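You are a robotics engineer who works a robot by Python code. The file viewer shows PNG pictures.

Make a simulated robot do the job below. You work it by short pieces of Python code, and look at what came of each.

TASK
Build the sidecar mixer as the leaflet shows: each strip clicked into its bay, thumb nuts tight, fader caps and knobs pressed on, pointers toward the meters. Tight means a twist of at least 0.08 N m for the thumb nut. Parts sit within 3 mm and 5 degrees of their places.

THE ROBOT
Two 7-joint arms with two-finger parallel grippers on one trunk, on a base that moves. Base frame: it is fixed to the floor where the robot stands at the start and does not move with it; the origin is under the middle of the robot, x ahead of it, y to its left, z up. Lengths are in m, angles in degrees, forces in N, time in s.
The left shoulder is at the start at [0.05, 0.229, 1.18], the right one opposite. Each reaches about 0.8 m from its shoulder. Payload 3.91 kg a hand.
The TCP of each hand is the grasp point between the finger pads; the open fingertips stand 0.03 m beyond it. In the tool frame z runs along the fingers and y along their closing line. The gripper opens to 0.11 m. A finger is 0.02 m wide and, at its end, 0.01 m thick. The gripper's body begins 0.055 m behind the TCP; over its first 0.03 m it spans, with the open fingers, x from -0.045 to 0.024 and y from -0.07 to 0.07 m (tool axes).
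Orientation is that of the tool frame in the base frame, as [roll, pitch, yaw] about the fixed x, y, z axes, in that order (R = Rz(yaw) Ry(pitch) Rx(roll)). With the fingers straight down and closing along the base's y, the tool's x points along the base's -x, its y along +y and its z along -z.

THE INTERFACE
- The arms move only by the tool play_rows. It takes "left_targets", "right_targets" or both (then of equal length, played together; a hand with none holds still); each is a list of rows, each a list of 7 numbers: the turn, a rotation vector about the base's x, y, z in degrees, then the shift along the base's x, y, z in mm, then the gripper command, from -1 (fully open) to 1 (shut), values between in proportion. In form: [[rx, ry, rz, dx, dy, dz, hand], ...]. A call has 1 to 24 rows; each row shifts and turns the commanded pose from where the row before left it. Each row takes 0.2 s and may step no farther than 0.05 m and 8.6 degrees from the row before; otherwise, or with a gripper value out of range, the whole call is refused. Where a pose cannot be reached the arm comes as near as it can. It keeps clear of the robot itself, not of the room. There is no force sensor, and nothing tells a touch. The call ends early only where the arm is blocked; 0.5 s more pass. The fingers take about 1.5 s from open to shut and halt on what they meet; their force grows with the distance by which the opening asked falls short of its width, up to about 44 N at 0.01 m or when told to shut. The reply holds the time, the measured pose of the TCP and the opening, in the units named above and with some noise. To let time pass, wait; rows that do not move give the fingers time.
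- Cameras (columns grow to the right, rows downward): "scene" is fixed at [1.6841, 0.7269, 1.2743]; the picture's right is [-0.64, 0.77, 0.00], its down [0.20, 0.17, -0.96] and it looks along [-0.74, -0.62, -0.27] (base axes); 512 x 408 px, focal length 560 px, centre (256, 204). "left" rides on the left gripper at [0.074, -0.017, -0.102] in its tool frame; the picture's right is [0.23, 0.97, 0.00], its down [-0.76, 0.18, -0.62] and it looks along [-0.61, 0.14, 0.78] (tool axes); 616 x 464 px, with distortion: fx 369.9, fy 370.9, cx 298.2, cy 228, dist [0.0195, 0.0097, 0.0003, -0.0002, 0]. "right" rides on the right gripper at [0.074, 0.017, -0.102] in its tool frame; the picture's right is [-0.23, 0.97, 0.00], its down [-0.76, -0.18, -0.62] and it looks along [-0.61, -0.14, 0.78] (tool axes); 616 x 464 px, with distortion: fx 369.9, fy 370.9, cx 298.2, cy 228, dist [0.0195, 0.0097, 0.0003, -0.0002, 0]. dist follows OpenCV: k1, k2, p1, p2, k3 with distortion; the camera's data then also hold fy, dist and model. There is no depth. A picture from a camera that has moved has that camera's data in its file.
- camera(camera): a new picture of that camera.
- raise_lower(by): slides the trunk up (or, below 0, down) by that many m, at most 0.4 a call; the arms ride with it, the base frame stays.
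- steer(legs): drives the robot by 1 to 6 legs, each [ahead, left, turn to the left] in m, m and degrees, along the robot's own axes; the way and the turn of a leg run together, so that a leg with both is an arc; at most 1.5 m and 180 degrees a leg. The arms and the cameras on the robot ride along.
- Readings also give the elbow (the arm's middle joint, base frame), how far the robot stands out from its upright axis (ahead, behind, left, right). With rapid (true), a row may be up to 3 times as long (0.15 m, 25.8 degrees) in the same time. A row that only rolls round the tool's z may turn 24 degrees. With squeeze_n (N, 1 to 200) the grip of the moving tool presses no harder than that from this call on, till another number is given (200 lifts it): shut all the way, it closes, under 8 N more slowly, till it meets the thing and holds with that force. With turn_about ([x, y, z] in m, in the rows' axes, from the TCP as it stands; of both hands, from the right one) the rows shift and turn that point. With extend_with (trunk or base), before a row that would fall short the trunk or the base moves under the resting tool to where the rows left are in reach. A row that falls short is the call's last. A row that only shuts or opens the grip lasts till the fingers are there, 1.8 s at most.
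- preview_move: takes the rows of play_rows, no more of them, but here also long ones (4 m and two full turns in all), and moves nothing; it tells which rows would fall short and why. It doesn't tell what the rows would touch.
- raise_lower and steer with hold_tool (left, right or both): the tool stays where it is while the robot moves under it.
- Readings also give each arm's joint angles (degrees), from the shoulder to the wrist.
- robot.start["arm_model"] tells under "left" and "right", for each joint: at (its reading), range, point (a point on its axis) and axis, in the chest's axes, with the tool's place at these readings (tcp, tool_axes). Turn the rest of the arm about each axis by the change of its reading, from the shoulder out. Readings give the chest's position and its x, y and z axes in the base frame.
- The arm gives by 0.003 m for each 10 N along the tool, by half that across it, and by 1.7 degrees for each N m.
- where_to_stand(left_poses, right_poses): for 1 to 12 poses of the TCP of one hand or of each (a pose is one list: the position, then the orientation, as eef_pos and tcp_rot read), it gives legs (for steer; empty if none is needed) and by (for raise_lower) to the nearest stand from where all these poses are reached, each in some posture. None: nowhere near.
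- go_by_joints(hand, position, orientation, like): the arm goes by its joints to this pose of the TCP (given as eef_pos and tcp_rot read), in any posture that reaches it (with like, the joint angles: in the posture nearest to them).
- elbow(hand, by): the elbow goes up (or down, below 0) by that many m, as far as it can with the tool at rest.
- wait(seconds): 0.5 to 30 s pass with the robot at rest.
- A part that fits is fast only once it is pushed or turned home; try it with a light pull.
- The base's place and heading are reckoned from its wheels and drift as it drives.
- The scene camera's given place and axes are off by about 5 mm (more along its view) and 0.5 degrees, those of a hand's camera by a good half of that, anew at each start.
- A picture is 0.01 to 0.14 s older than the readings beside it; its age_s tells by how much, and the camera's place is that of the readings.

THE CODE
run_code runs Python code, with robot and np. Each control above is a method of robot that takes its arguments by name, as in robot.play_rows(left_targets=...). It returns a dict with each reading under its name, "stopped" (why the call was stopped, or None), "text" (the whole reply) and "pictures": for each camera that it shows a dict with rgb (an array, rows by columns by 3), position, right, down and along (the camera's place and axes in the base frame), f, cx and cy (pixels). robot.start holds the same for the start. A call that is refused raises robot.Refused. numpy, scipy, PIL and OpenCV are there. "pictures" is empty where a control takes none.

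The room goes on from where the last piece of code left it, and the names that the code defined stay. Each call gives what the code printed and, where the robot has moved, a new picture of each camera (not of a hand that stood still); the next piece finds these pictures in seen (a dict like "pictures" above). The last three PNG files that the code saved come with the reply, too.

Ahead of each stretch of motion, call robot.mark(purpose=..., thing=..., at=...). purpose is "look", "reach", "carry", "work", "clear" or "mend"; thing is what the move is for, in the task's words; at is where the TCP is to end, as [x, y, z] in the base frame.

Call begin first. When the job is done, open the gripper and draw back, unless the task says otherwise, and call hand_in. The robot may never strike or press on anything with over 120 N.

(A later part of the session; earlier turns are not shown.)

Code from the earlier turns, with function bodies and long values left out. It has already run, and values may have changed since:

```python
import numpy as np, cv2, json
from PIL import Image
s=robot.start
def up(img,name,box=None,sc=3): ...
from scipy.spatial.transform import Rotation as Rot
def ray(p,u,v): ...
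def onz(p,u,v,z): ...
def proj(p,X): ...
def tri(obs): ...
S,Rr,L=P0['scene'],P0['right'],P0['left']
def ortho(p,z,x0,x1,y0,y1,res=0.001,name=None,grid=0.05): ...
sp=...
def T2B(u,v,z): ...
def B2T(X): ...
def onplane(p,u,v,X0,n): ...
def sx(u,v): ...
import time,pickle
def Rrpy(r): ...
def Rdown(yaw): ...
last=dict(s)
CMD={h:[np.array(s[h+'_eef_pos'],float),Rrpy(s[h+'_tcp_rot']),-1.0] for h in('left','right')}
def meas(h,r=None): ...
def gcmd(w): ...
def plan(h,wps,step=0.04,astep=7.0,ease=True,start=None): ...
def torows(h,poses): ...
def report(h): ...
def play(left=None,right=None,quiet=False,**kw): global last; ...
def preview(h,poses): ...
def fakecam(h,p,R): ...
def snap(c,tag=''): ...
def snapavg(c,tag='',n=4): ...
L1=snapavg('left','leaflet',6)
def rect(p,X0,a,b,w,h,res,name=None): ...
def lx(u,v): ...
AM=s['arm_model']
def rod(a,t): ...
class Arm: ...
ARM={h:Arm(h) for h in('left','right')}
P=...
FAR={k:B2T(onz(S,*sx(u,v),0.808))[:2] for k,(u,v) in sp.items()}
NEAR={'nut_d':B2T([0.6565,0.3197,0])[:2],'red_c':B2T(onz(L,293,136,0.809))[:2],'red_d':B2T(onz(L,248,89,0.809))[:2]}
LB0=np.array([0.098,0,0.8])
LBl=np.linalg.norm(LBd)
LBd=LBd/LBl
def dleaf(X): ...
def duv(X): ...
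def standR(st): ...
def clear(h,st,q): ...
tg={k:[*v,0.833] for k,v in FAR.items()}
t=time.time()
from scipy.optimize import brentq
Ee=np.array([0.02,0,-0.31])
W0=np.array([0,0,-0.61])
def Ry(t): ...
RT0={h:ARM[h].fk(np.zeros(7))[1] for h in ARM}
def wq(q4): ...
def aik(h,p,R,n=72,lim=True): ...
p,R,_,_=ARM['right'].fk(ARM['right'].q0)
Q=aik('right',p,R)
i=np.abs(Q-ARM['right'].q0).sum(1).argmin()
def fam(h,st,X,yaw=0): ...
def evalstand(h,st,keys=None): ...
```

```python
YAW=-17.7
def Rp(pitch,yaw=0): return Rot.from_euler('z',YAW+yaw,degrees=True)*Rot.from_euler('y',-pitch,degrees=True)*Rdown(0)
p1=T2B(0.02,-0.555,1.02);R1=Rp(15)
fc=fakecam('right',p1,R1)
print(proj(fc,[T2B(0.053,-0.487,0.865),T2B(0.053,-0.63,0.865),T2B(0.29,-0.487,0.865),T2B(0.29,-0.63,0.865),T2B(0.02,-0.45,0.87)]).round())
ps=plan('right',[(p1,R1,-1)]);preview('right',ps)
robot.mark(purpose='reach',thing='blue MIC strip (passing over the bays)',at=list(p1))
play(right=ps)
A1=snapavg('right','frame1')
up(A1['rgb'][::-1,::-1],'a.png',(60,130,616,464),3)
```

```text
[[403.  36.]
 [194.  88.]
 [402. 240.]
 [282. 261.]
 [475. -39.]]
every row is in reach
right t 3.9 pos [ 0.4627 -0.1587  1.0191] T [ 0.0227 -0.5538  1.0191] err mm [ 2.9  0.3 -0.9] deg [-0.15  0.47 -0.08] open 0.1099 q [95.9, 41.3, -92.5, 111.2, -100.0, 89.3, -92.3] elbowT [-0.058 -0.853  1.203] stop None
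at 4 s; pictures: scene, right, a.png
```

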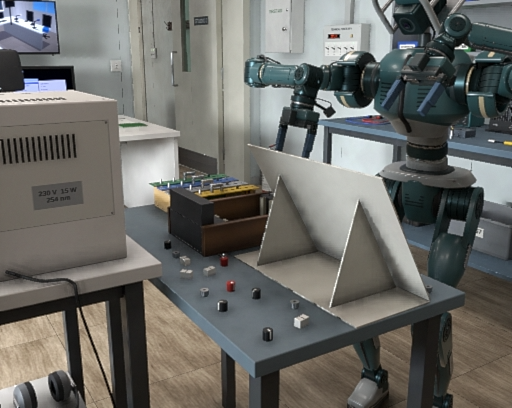

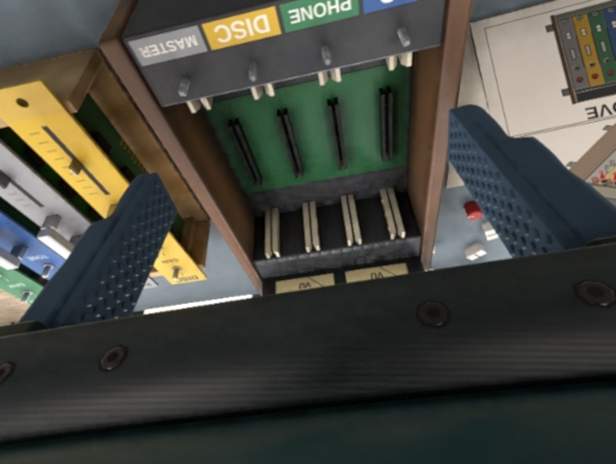

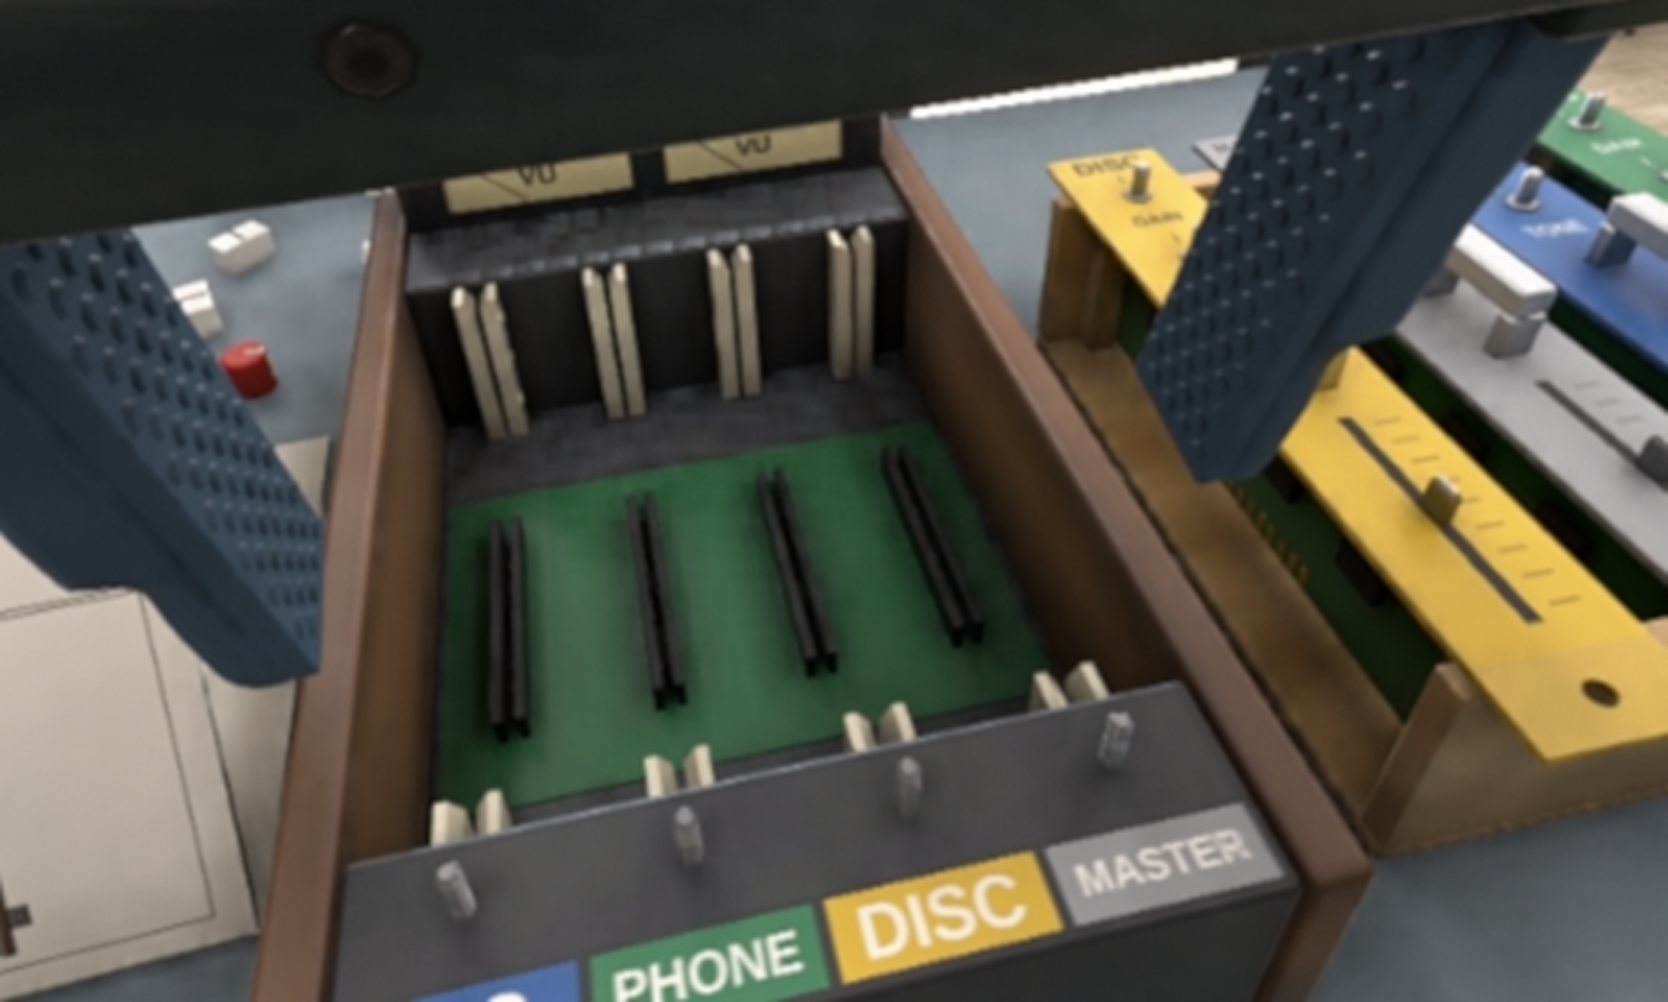

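```python
print(A1['all'],seen['right']['position'],A1['age_s'],seen['right']['age_s'])
last=robot.wait(seconds=0.5);report('right');report('left')
A1=snapavg('right','frame1b');print(A1['position'])
def fkbase(h,r=None):
    r=r or last;p,R,P,A=ARM[h].fk(r[h+'_joint angles']);C=np.array(r['chest axes']).T
    return C@p+r['chest position'],Rot.from_matrix(C@R)
for h in ARM:
    p,R=fkbase(h);print(h,(p-CMD[h][0])*1000,np.degrees((R*CMD[h][1].inv()).as_rotvec()))
for q,h in((A1,'right'),(L1,'left'),(Rr,'right'),(L,'left')):
    p,R=(meas(h) if q in (A1,) else (None,None)) if False else (q['meas'] if 'meas' in q else meas(h,s))
    print(h,R.inv().apply(q['position']-p),R.inv().apply(q['right']),R.inv().apply(q['along']))
```

```text
[array([ 0.3757, -0.1133,  1.1012]), array([ 0.3757, -0.1133,  1.1012]), array([ 0.3757, -0.1133,  1.1012]), array([ 0.3757, -0.1133,  1.1012])] [ 0.3757 -0.1133  1.1012] 0.041 0.041
right t 4.4 pos [ 0.4626 -0.1587  1.0195] T [ 0.0226 -0.5539  1.0195] err mm [ 2.8  0.3 -0.5] deg [ 0.12  0.07 -0.07] open 0.1099 q [95.8, 41.5, -92.4, 111.5, -100.2, 89.1, -92.2] elbowT [-0.064 -0.855  1.204] stop None
left t 4.4 pos [0.4823 0.1731 1.1637] T [-0.0596 -0.2318  1.1637] err mm [-2.  -0.4 -1.5] deg [-0.15 -0.15  0.24] open 0.11 q [109.7, 55.6, -86.8, 117.1, -95.6, 72.6, -138.4] elbowT [-0.392 -0.024  1.242] stop None
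[ 0.3751 -0.1143  1.1012]
left [-0.5578 -1.1055 -1.4816] [-0.1768 -0.1031  0.1893]
right [ 2.8782 -0.1254 -0.5208] [ 0.1279  0.1922 -0.0448]
right [ 0.0726  0.0157 -0.1038] [-0.2264  0.9741 -0.0003] [-0.6056 -0.1405  0.7833]
left [ 0.0722 -0.0167 -0.1015] [ 0.2264  0.974  -0.002 ] [-0.6063  0.1424  0.7824]
right [ 0.0744  0.0151 -0.1046] [-0.2278  0.9737  0.0015] [-0.6055 -0.1429  0.7829]
left [ 0.0735 -0.0168 -0.1004] [0.2263 0.974  0.0017] [-0.607   0.1397  0.7823]
at 4 s; pictures: scene
```

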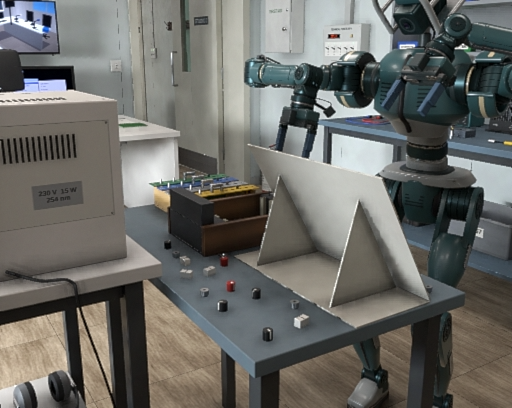

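```python
def zoom(p,box,name,sc=None,marks=None,lines=None,gain=1.0,gam=1.0,tick=10):
    x0,y0,x1,y1=box;sc=sc or max(1,int(min(1500/(x1-x0),1150/(y1-y0))))
    a=p['rgb'][y0:y1,x0:x1].astype(float)/255
    a=np.clip(a*gain,0,1)**gam
    a=cv2.resize((a*255).astype(np.uint8),None,fx=sc,fy=sc,interpolation=cv2.INTER_CUBIC)
    f=lambda u,v:(int(round(((u-x0+.5)*sc-.5)*16)),int(round(((v-y0+.5)*sc-.5)*16)))
    if tick:
        for u in range(-(-x0//tick)*tick,x1,tick):
            c=f(u,0)[0]//16;cv2.line(a,(c,0),(c,8),(255,0,255),1);cv2.putText(a,str(u),(c-12,20),0,0.4,(255,0,255),1)
        for v in range(-(-y0//tick)*tick,y1,tick):
            r=f(0,v)[1]//16;cv2.line(a,(0,r),(8,r),(255,0,255),1);cv2.putText(a,str(v),(10,r+4),0,0.4,(255,0,255),1)
    for m in (marks if marks is not None else []):
        if np.abs(m[:2]).max()<3000: cv2.circle(a,f(m[0],m[1]),40,(255,0,0),1,cv2.LINE_AA,4)
    for l in (lines or []):
        col=(0,255,255)
        if isinstance(l,tuple): l,col=l
        if np.abs(l).max()<3000: cv2.polylines(a,[np.array([f(*q) for q in l],np.int32)],False,col,1,cv2.LINE_AA,4)
    if name: Image.fromarray(a).save(name)
    return a
p2=T2B(0.02,-0.70,1.02)
robot.mark(purpose='reach',thing='blue MIC strip',at=list(T2B(0.03,-0.85,1.01)))
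play(right=plan('right',[(p2,R1,-1)]))
A2=snapavg('right','mid')
zoom(A2,(0,0,616,320),'a.png',tick=20)
```

```text
right t 5.8 pos [ 0.416  -0.2993  1.0213] T [ 0.0209 -0.702   1.0213] err mm [ 0.3 -2.2  1.3] deg [0.24 0.13 0.05] open 0.1099 q [97.1, 69.8, -92.7, 123.2, -99.8, 87.0, -108.7] elbowT [-0.142 -0.978  1.195] stop None
at 6 s; pictures: scene, right, a.png
```

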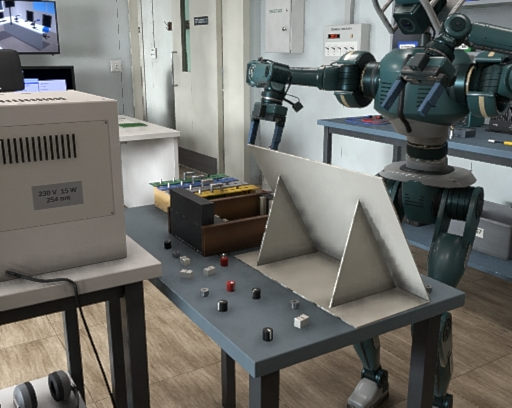

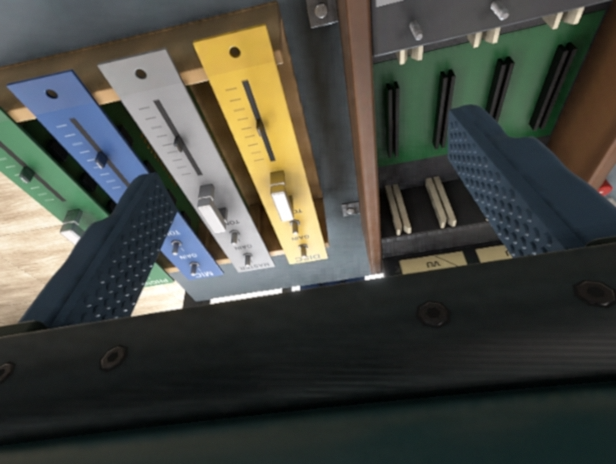

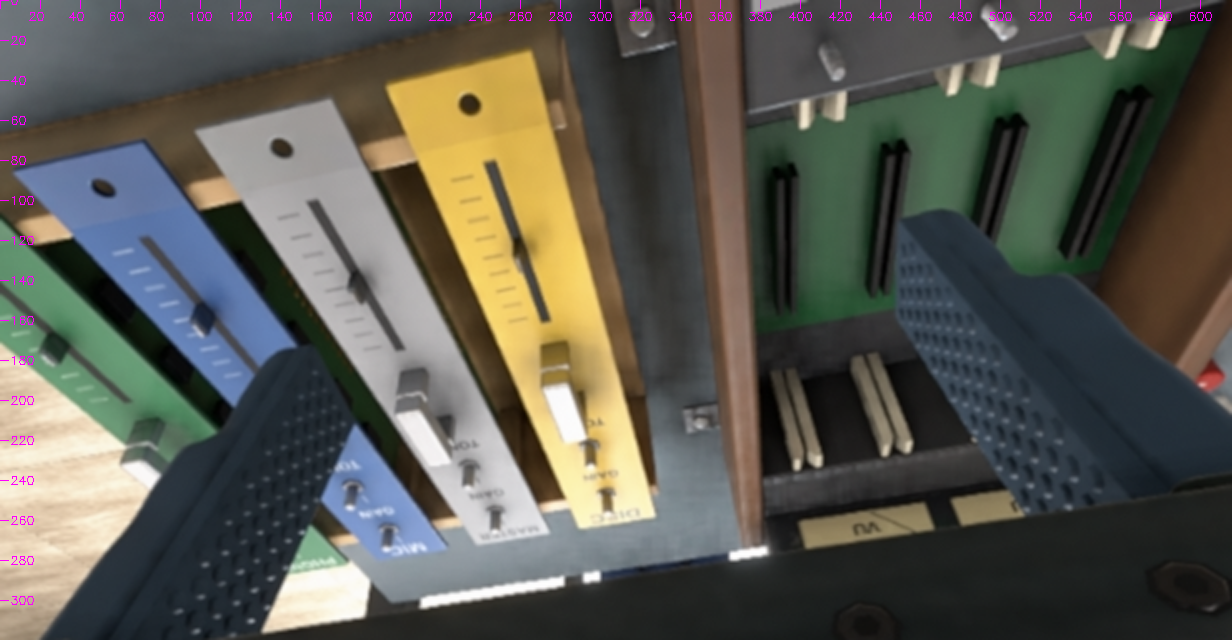

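```python
zoom(A1,(100,0,480,130),'a.png',sc=4,gam=0.7)
zoom(A1,(230,170,450,300),'b.png',sc=7,gam=0.7)
zoom(A2,(170,150,350,290),'c.png',sc=8)
```

```text
at 6 s; pictures: a.png, b.png, c.png
```

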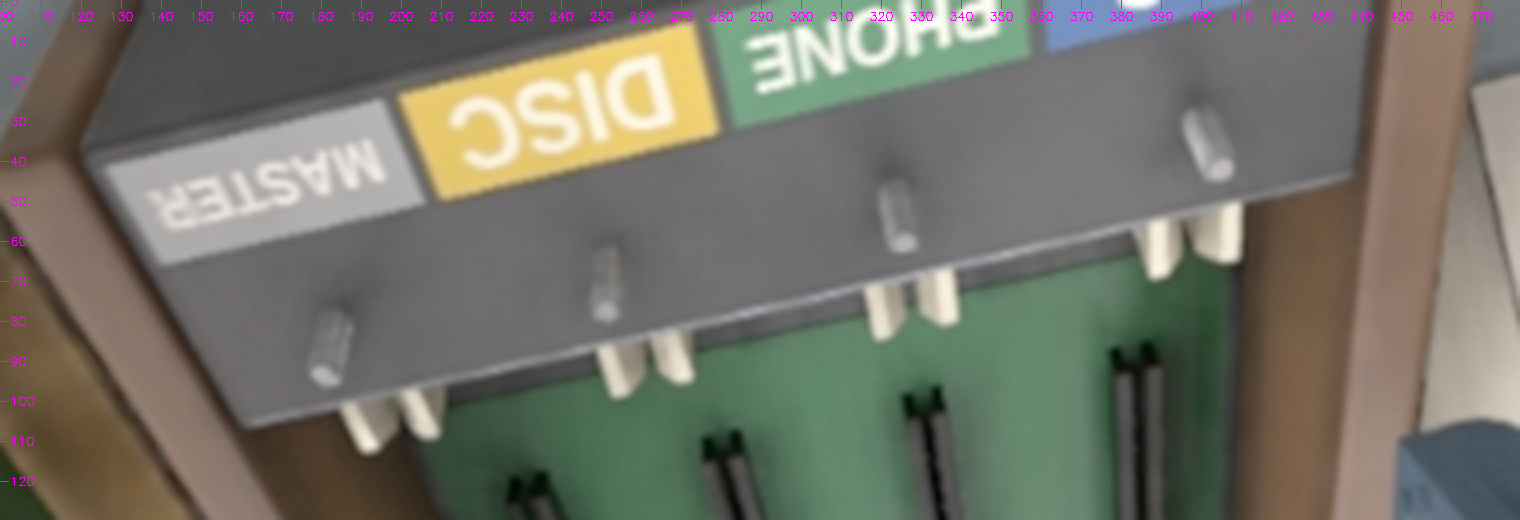

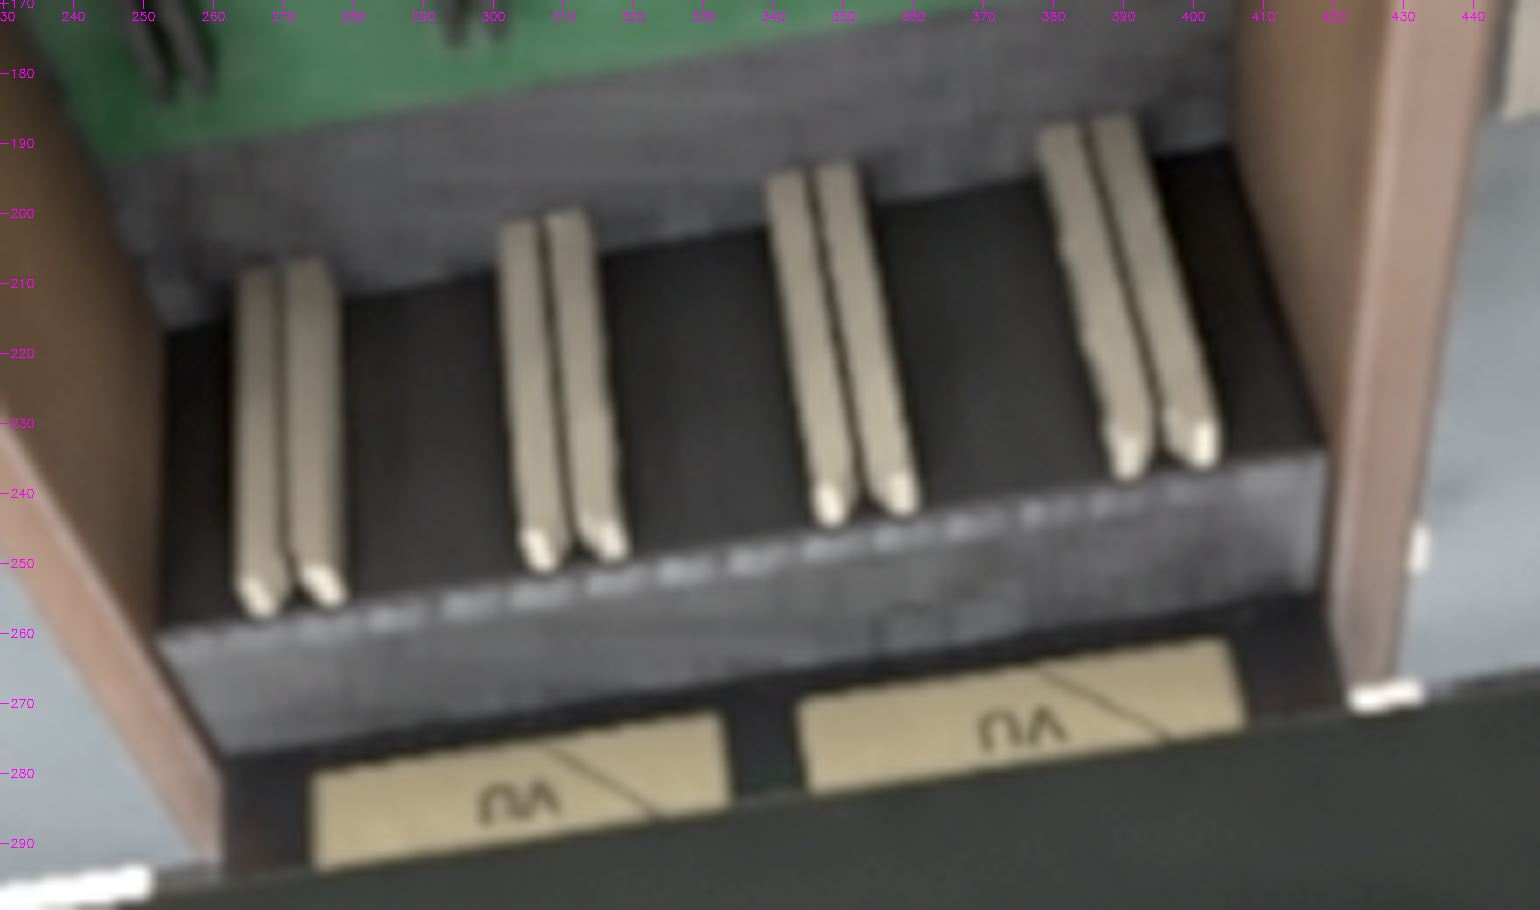

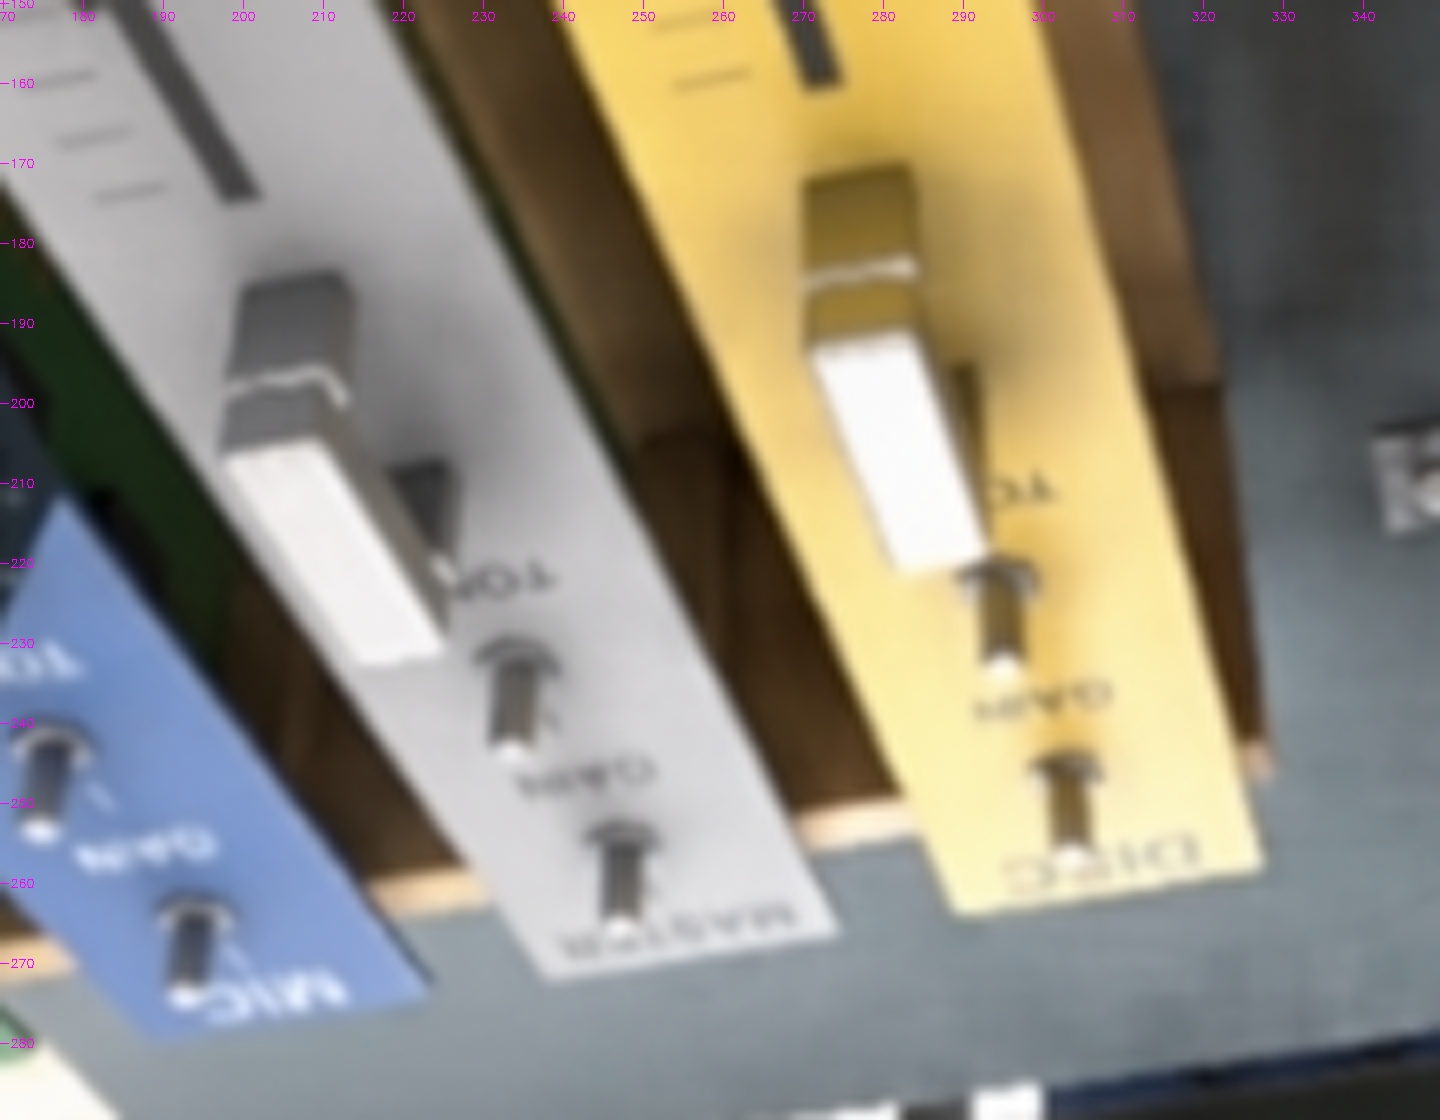

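```python
zoom(A2,(360,0,616,180),'a.png',sc=6,gam=0.7)
zoom(A2,(360,160,530,290),'b.png',sc=8,gam=0.7)
zoom(A1,(0,60,230,310),'c.png',sc=4,gam=0.8)
def zp(x0,y0,sc): return lambda u,v:(x0+(u+.5)/sc-.5,y0+(v+.5)/sc-.5)
def tT(name,obs):
    X,e=tri(obs);print(name,B2T(X),e);return X
rb=zp(230,110,7);a1=zp(100,0,4)
tT('DISC c1',[(Rr,*rb(467,260)),(A1,*a1(398,94))]);tT('DISC c2',[(Rr,*rb(460,343)),(A1,*a1(441,202))]);tT('DISC c3',[(Rr,*rb(703,366)),(A1,*a1(722,131))])
tT('stud1',[(Rr,*rb(1068,507)),(A1,*a1(1219,168))]);tT('stud4',[(Rr,*rb(318,438)),(A1,*a1(326,375)),(A2,418.5,36)])
tT('hole y',[(Rr,190.3,153),(A1,22,103),(A2,234.5,51.7)])
```

```text
DISC c1 [ 0.0165 -0.6043  0.8697] [0.3, 0.3]
DISC c2 [ 0.0323 -0.6044  0.8711] [0.5, 0.5]
DISC c3 [ 0.0316 -0.5592  0.8742] [0.8, 0.8]
stud1 [ 0.0518 -0.4876  0.8818] [0.6, 0.6]
stud4 [ 0.044  -0.6279  0.8899] [1.6, 0.7, 1.0]
hole y [ 0.0337 -0.7369  0.8742] [1.5, 0.2, 1.4]
at 6 s; pictures: a.png, b.png, c.png
```

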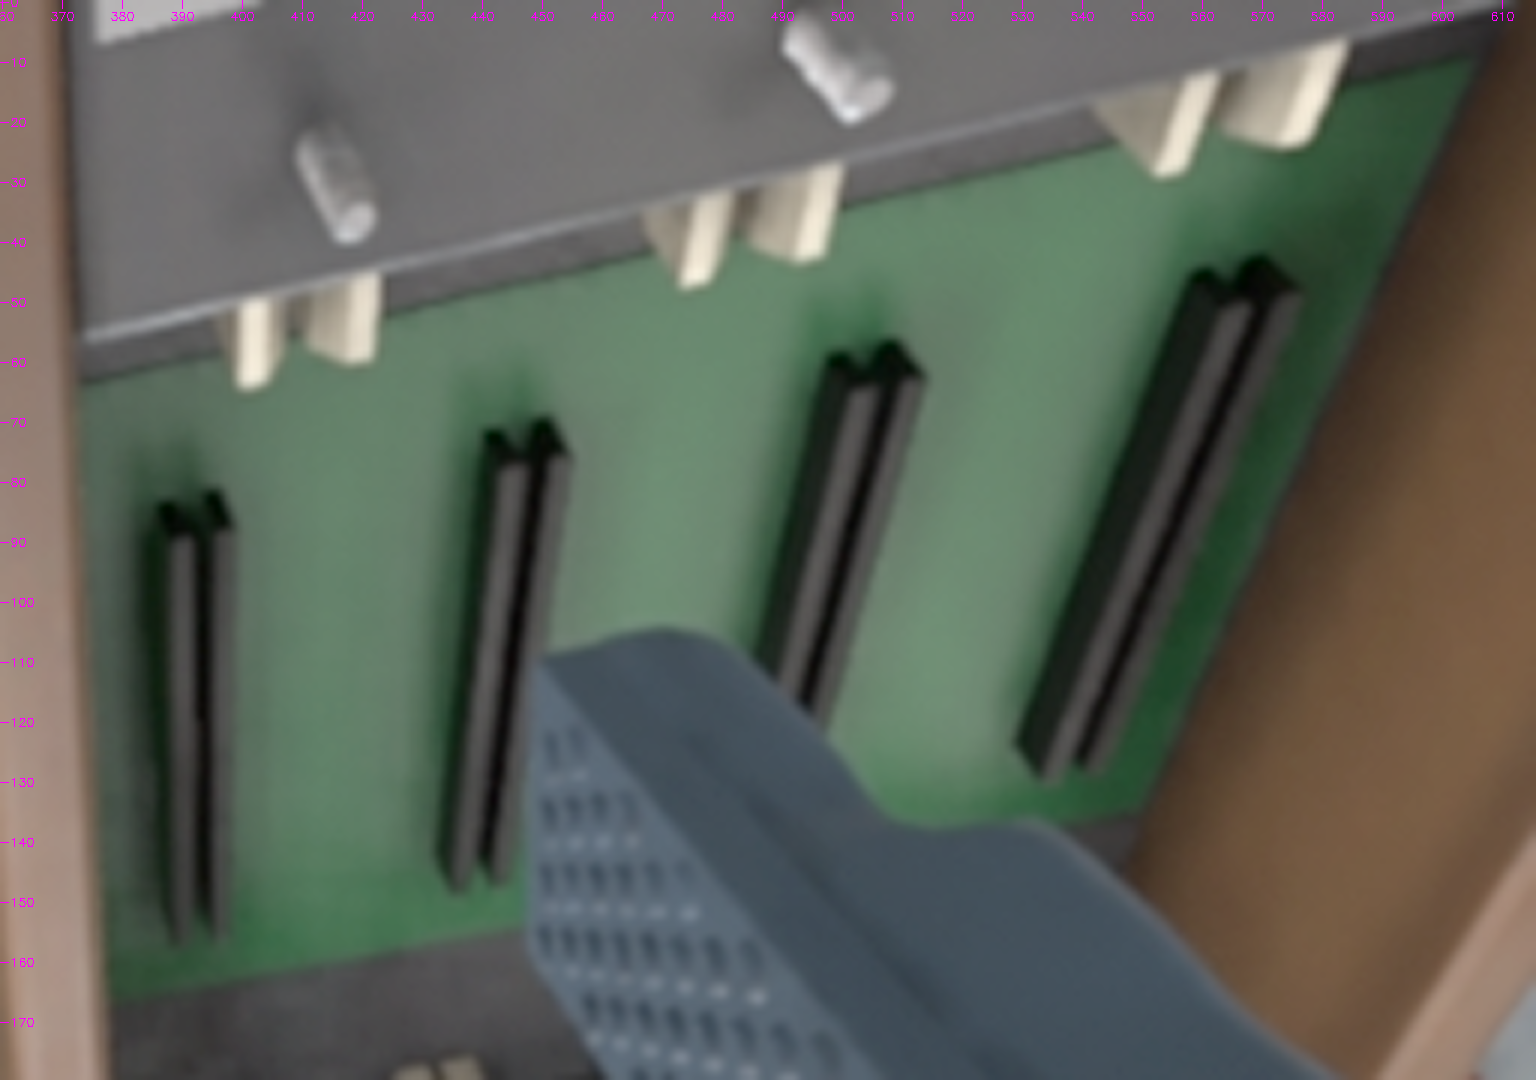

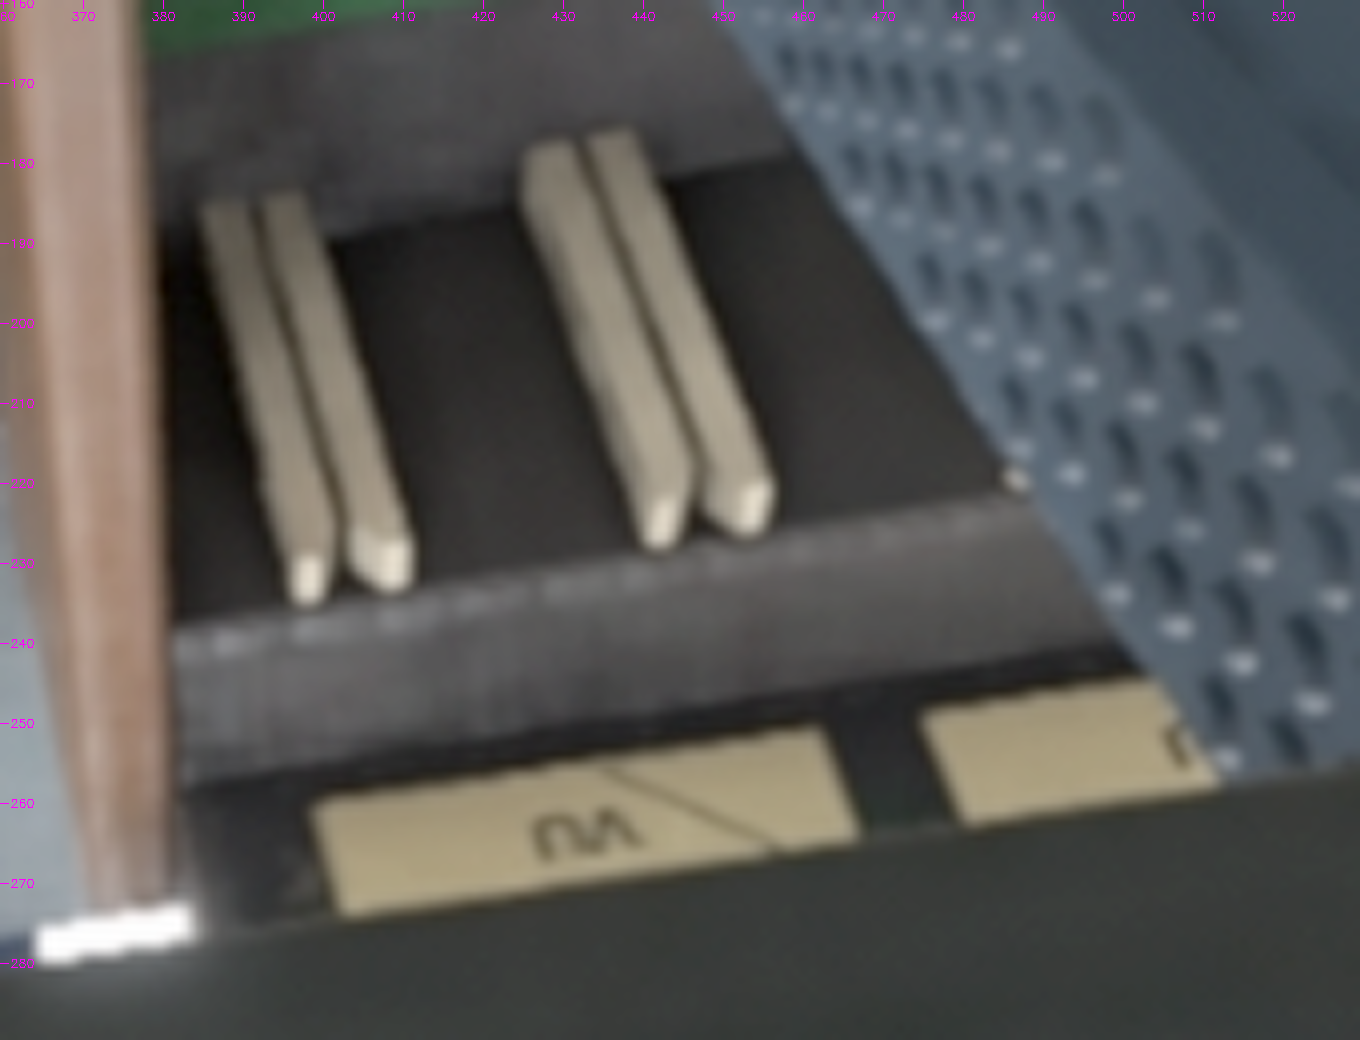

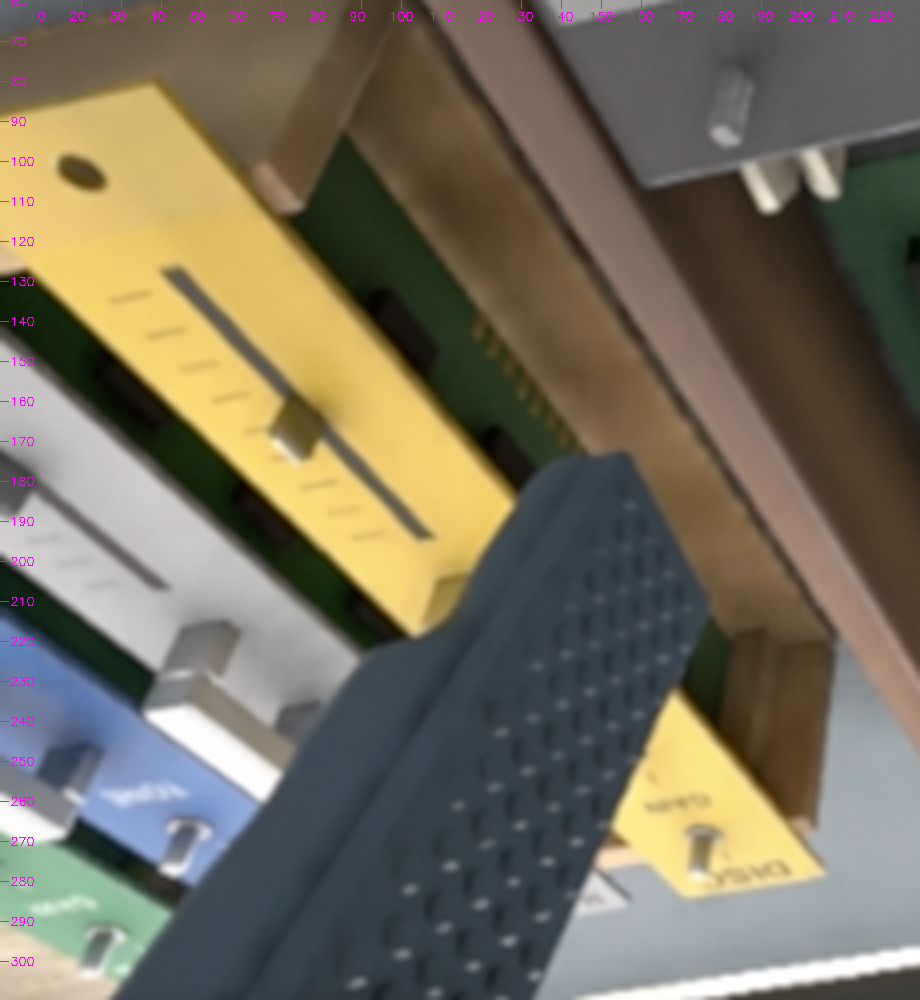

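```python
p3=T2B(0.04,-0.85,1.0)
robot.mark(purpose='reach',thing='blue MIC strip',at=list(p3))
play(right=plan('right',[(p3,R1,-1)]))
A3=snapavg('right','blue')
zoom(A3,(110,0,480,310),'a.png',sc=4)
zoom(Rr,(0,110,240,300),'b.png',sc=6)
zoom(A2,(0,10,300,200),'c.png',sc=5)
```

```text
right t 7.2 pos [ 0.3882 -0.4447  0.9977] T [ 0.0386 -0.8489  0.9977] err mm [-1.   1.4 -2.3] deg [ 0.25  0.13 -0.05] open 0.1099 q [92.3, 91.5, -91.6, 116.5, -99.7, 79.7, -136.5] elbowT [-0.243 -1.04   1.179] stop None
at 7 s; pictures: scene, right, a.png, b.png, c.png
```

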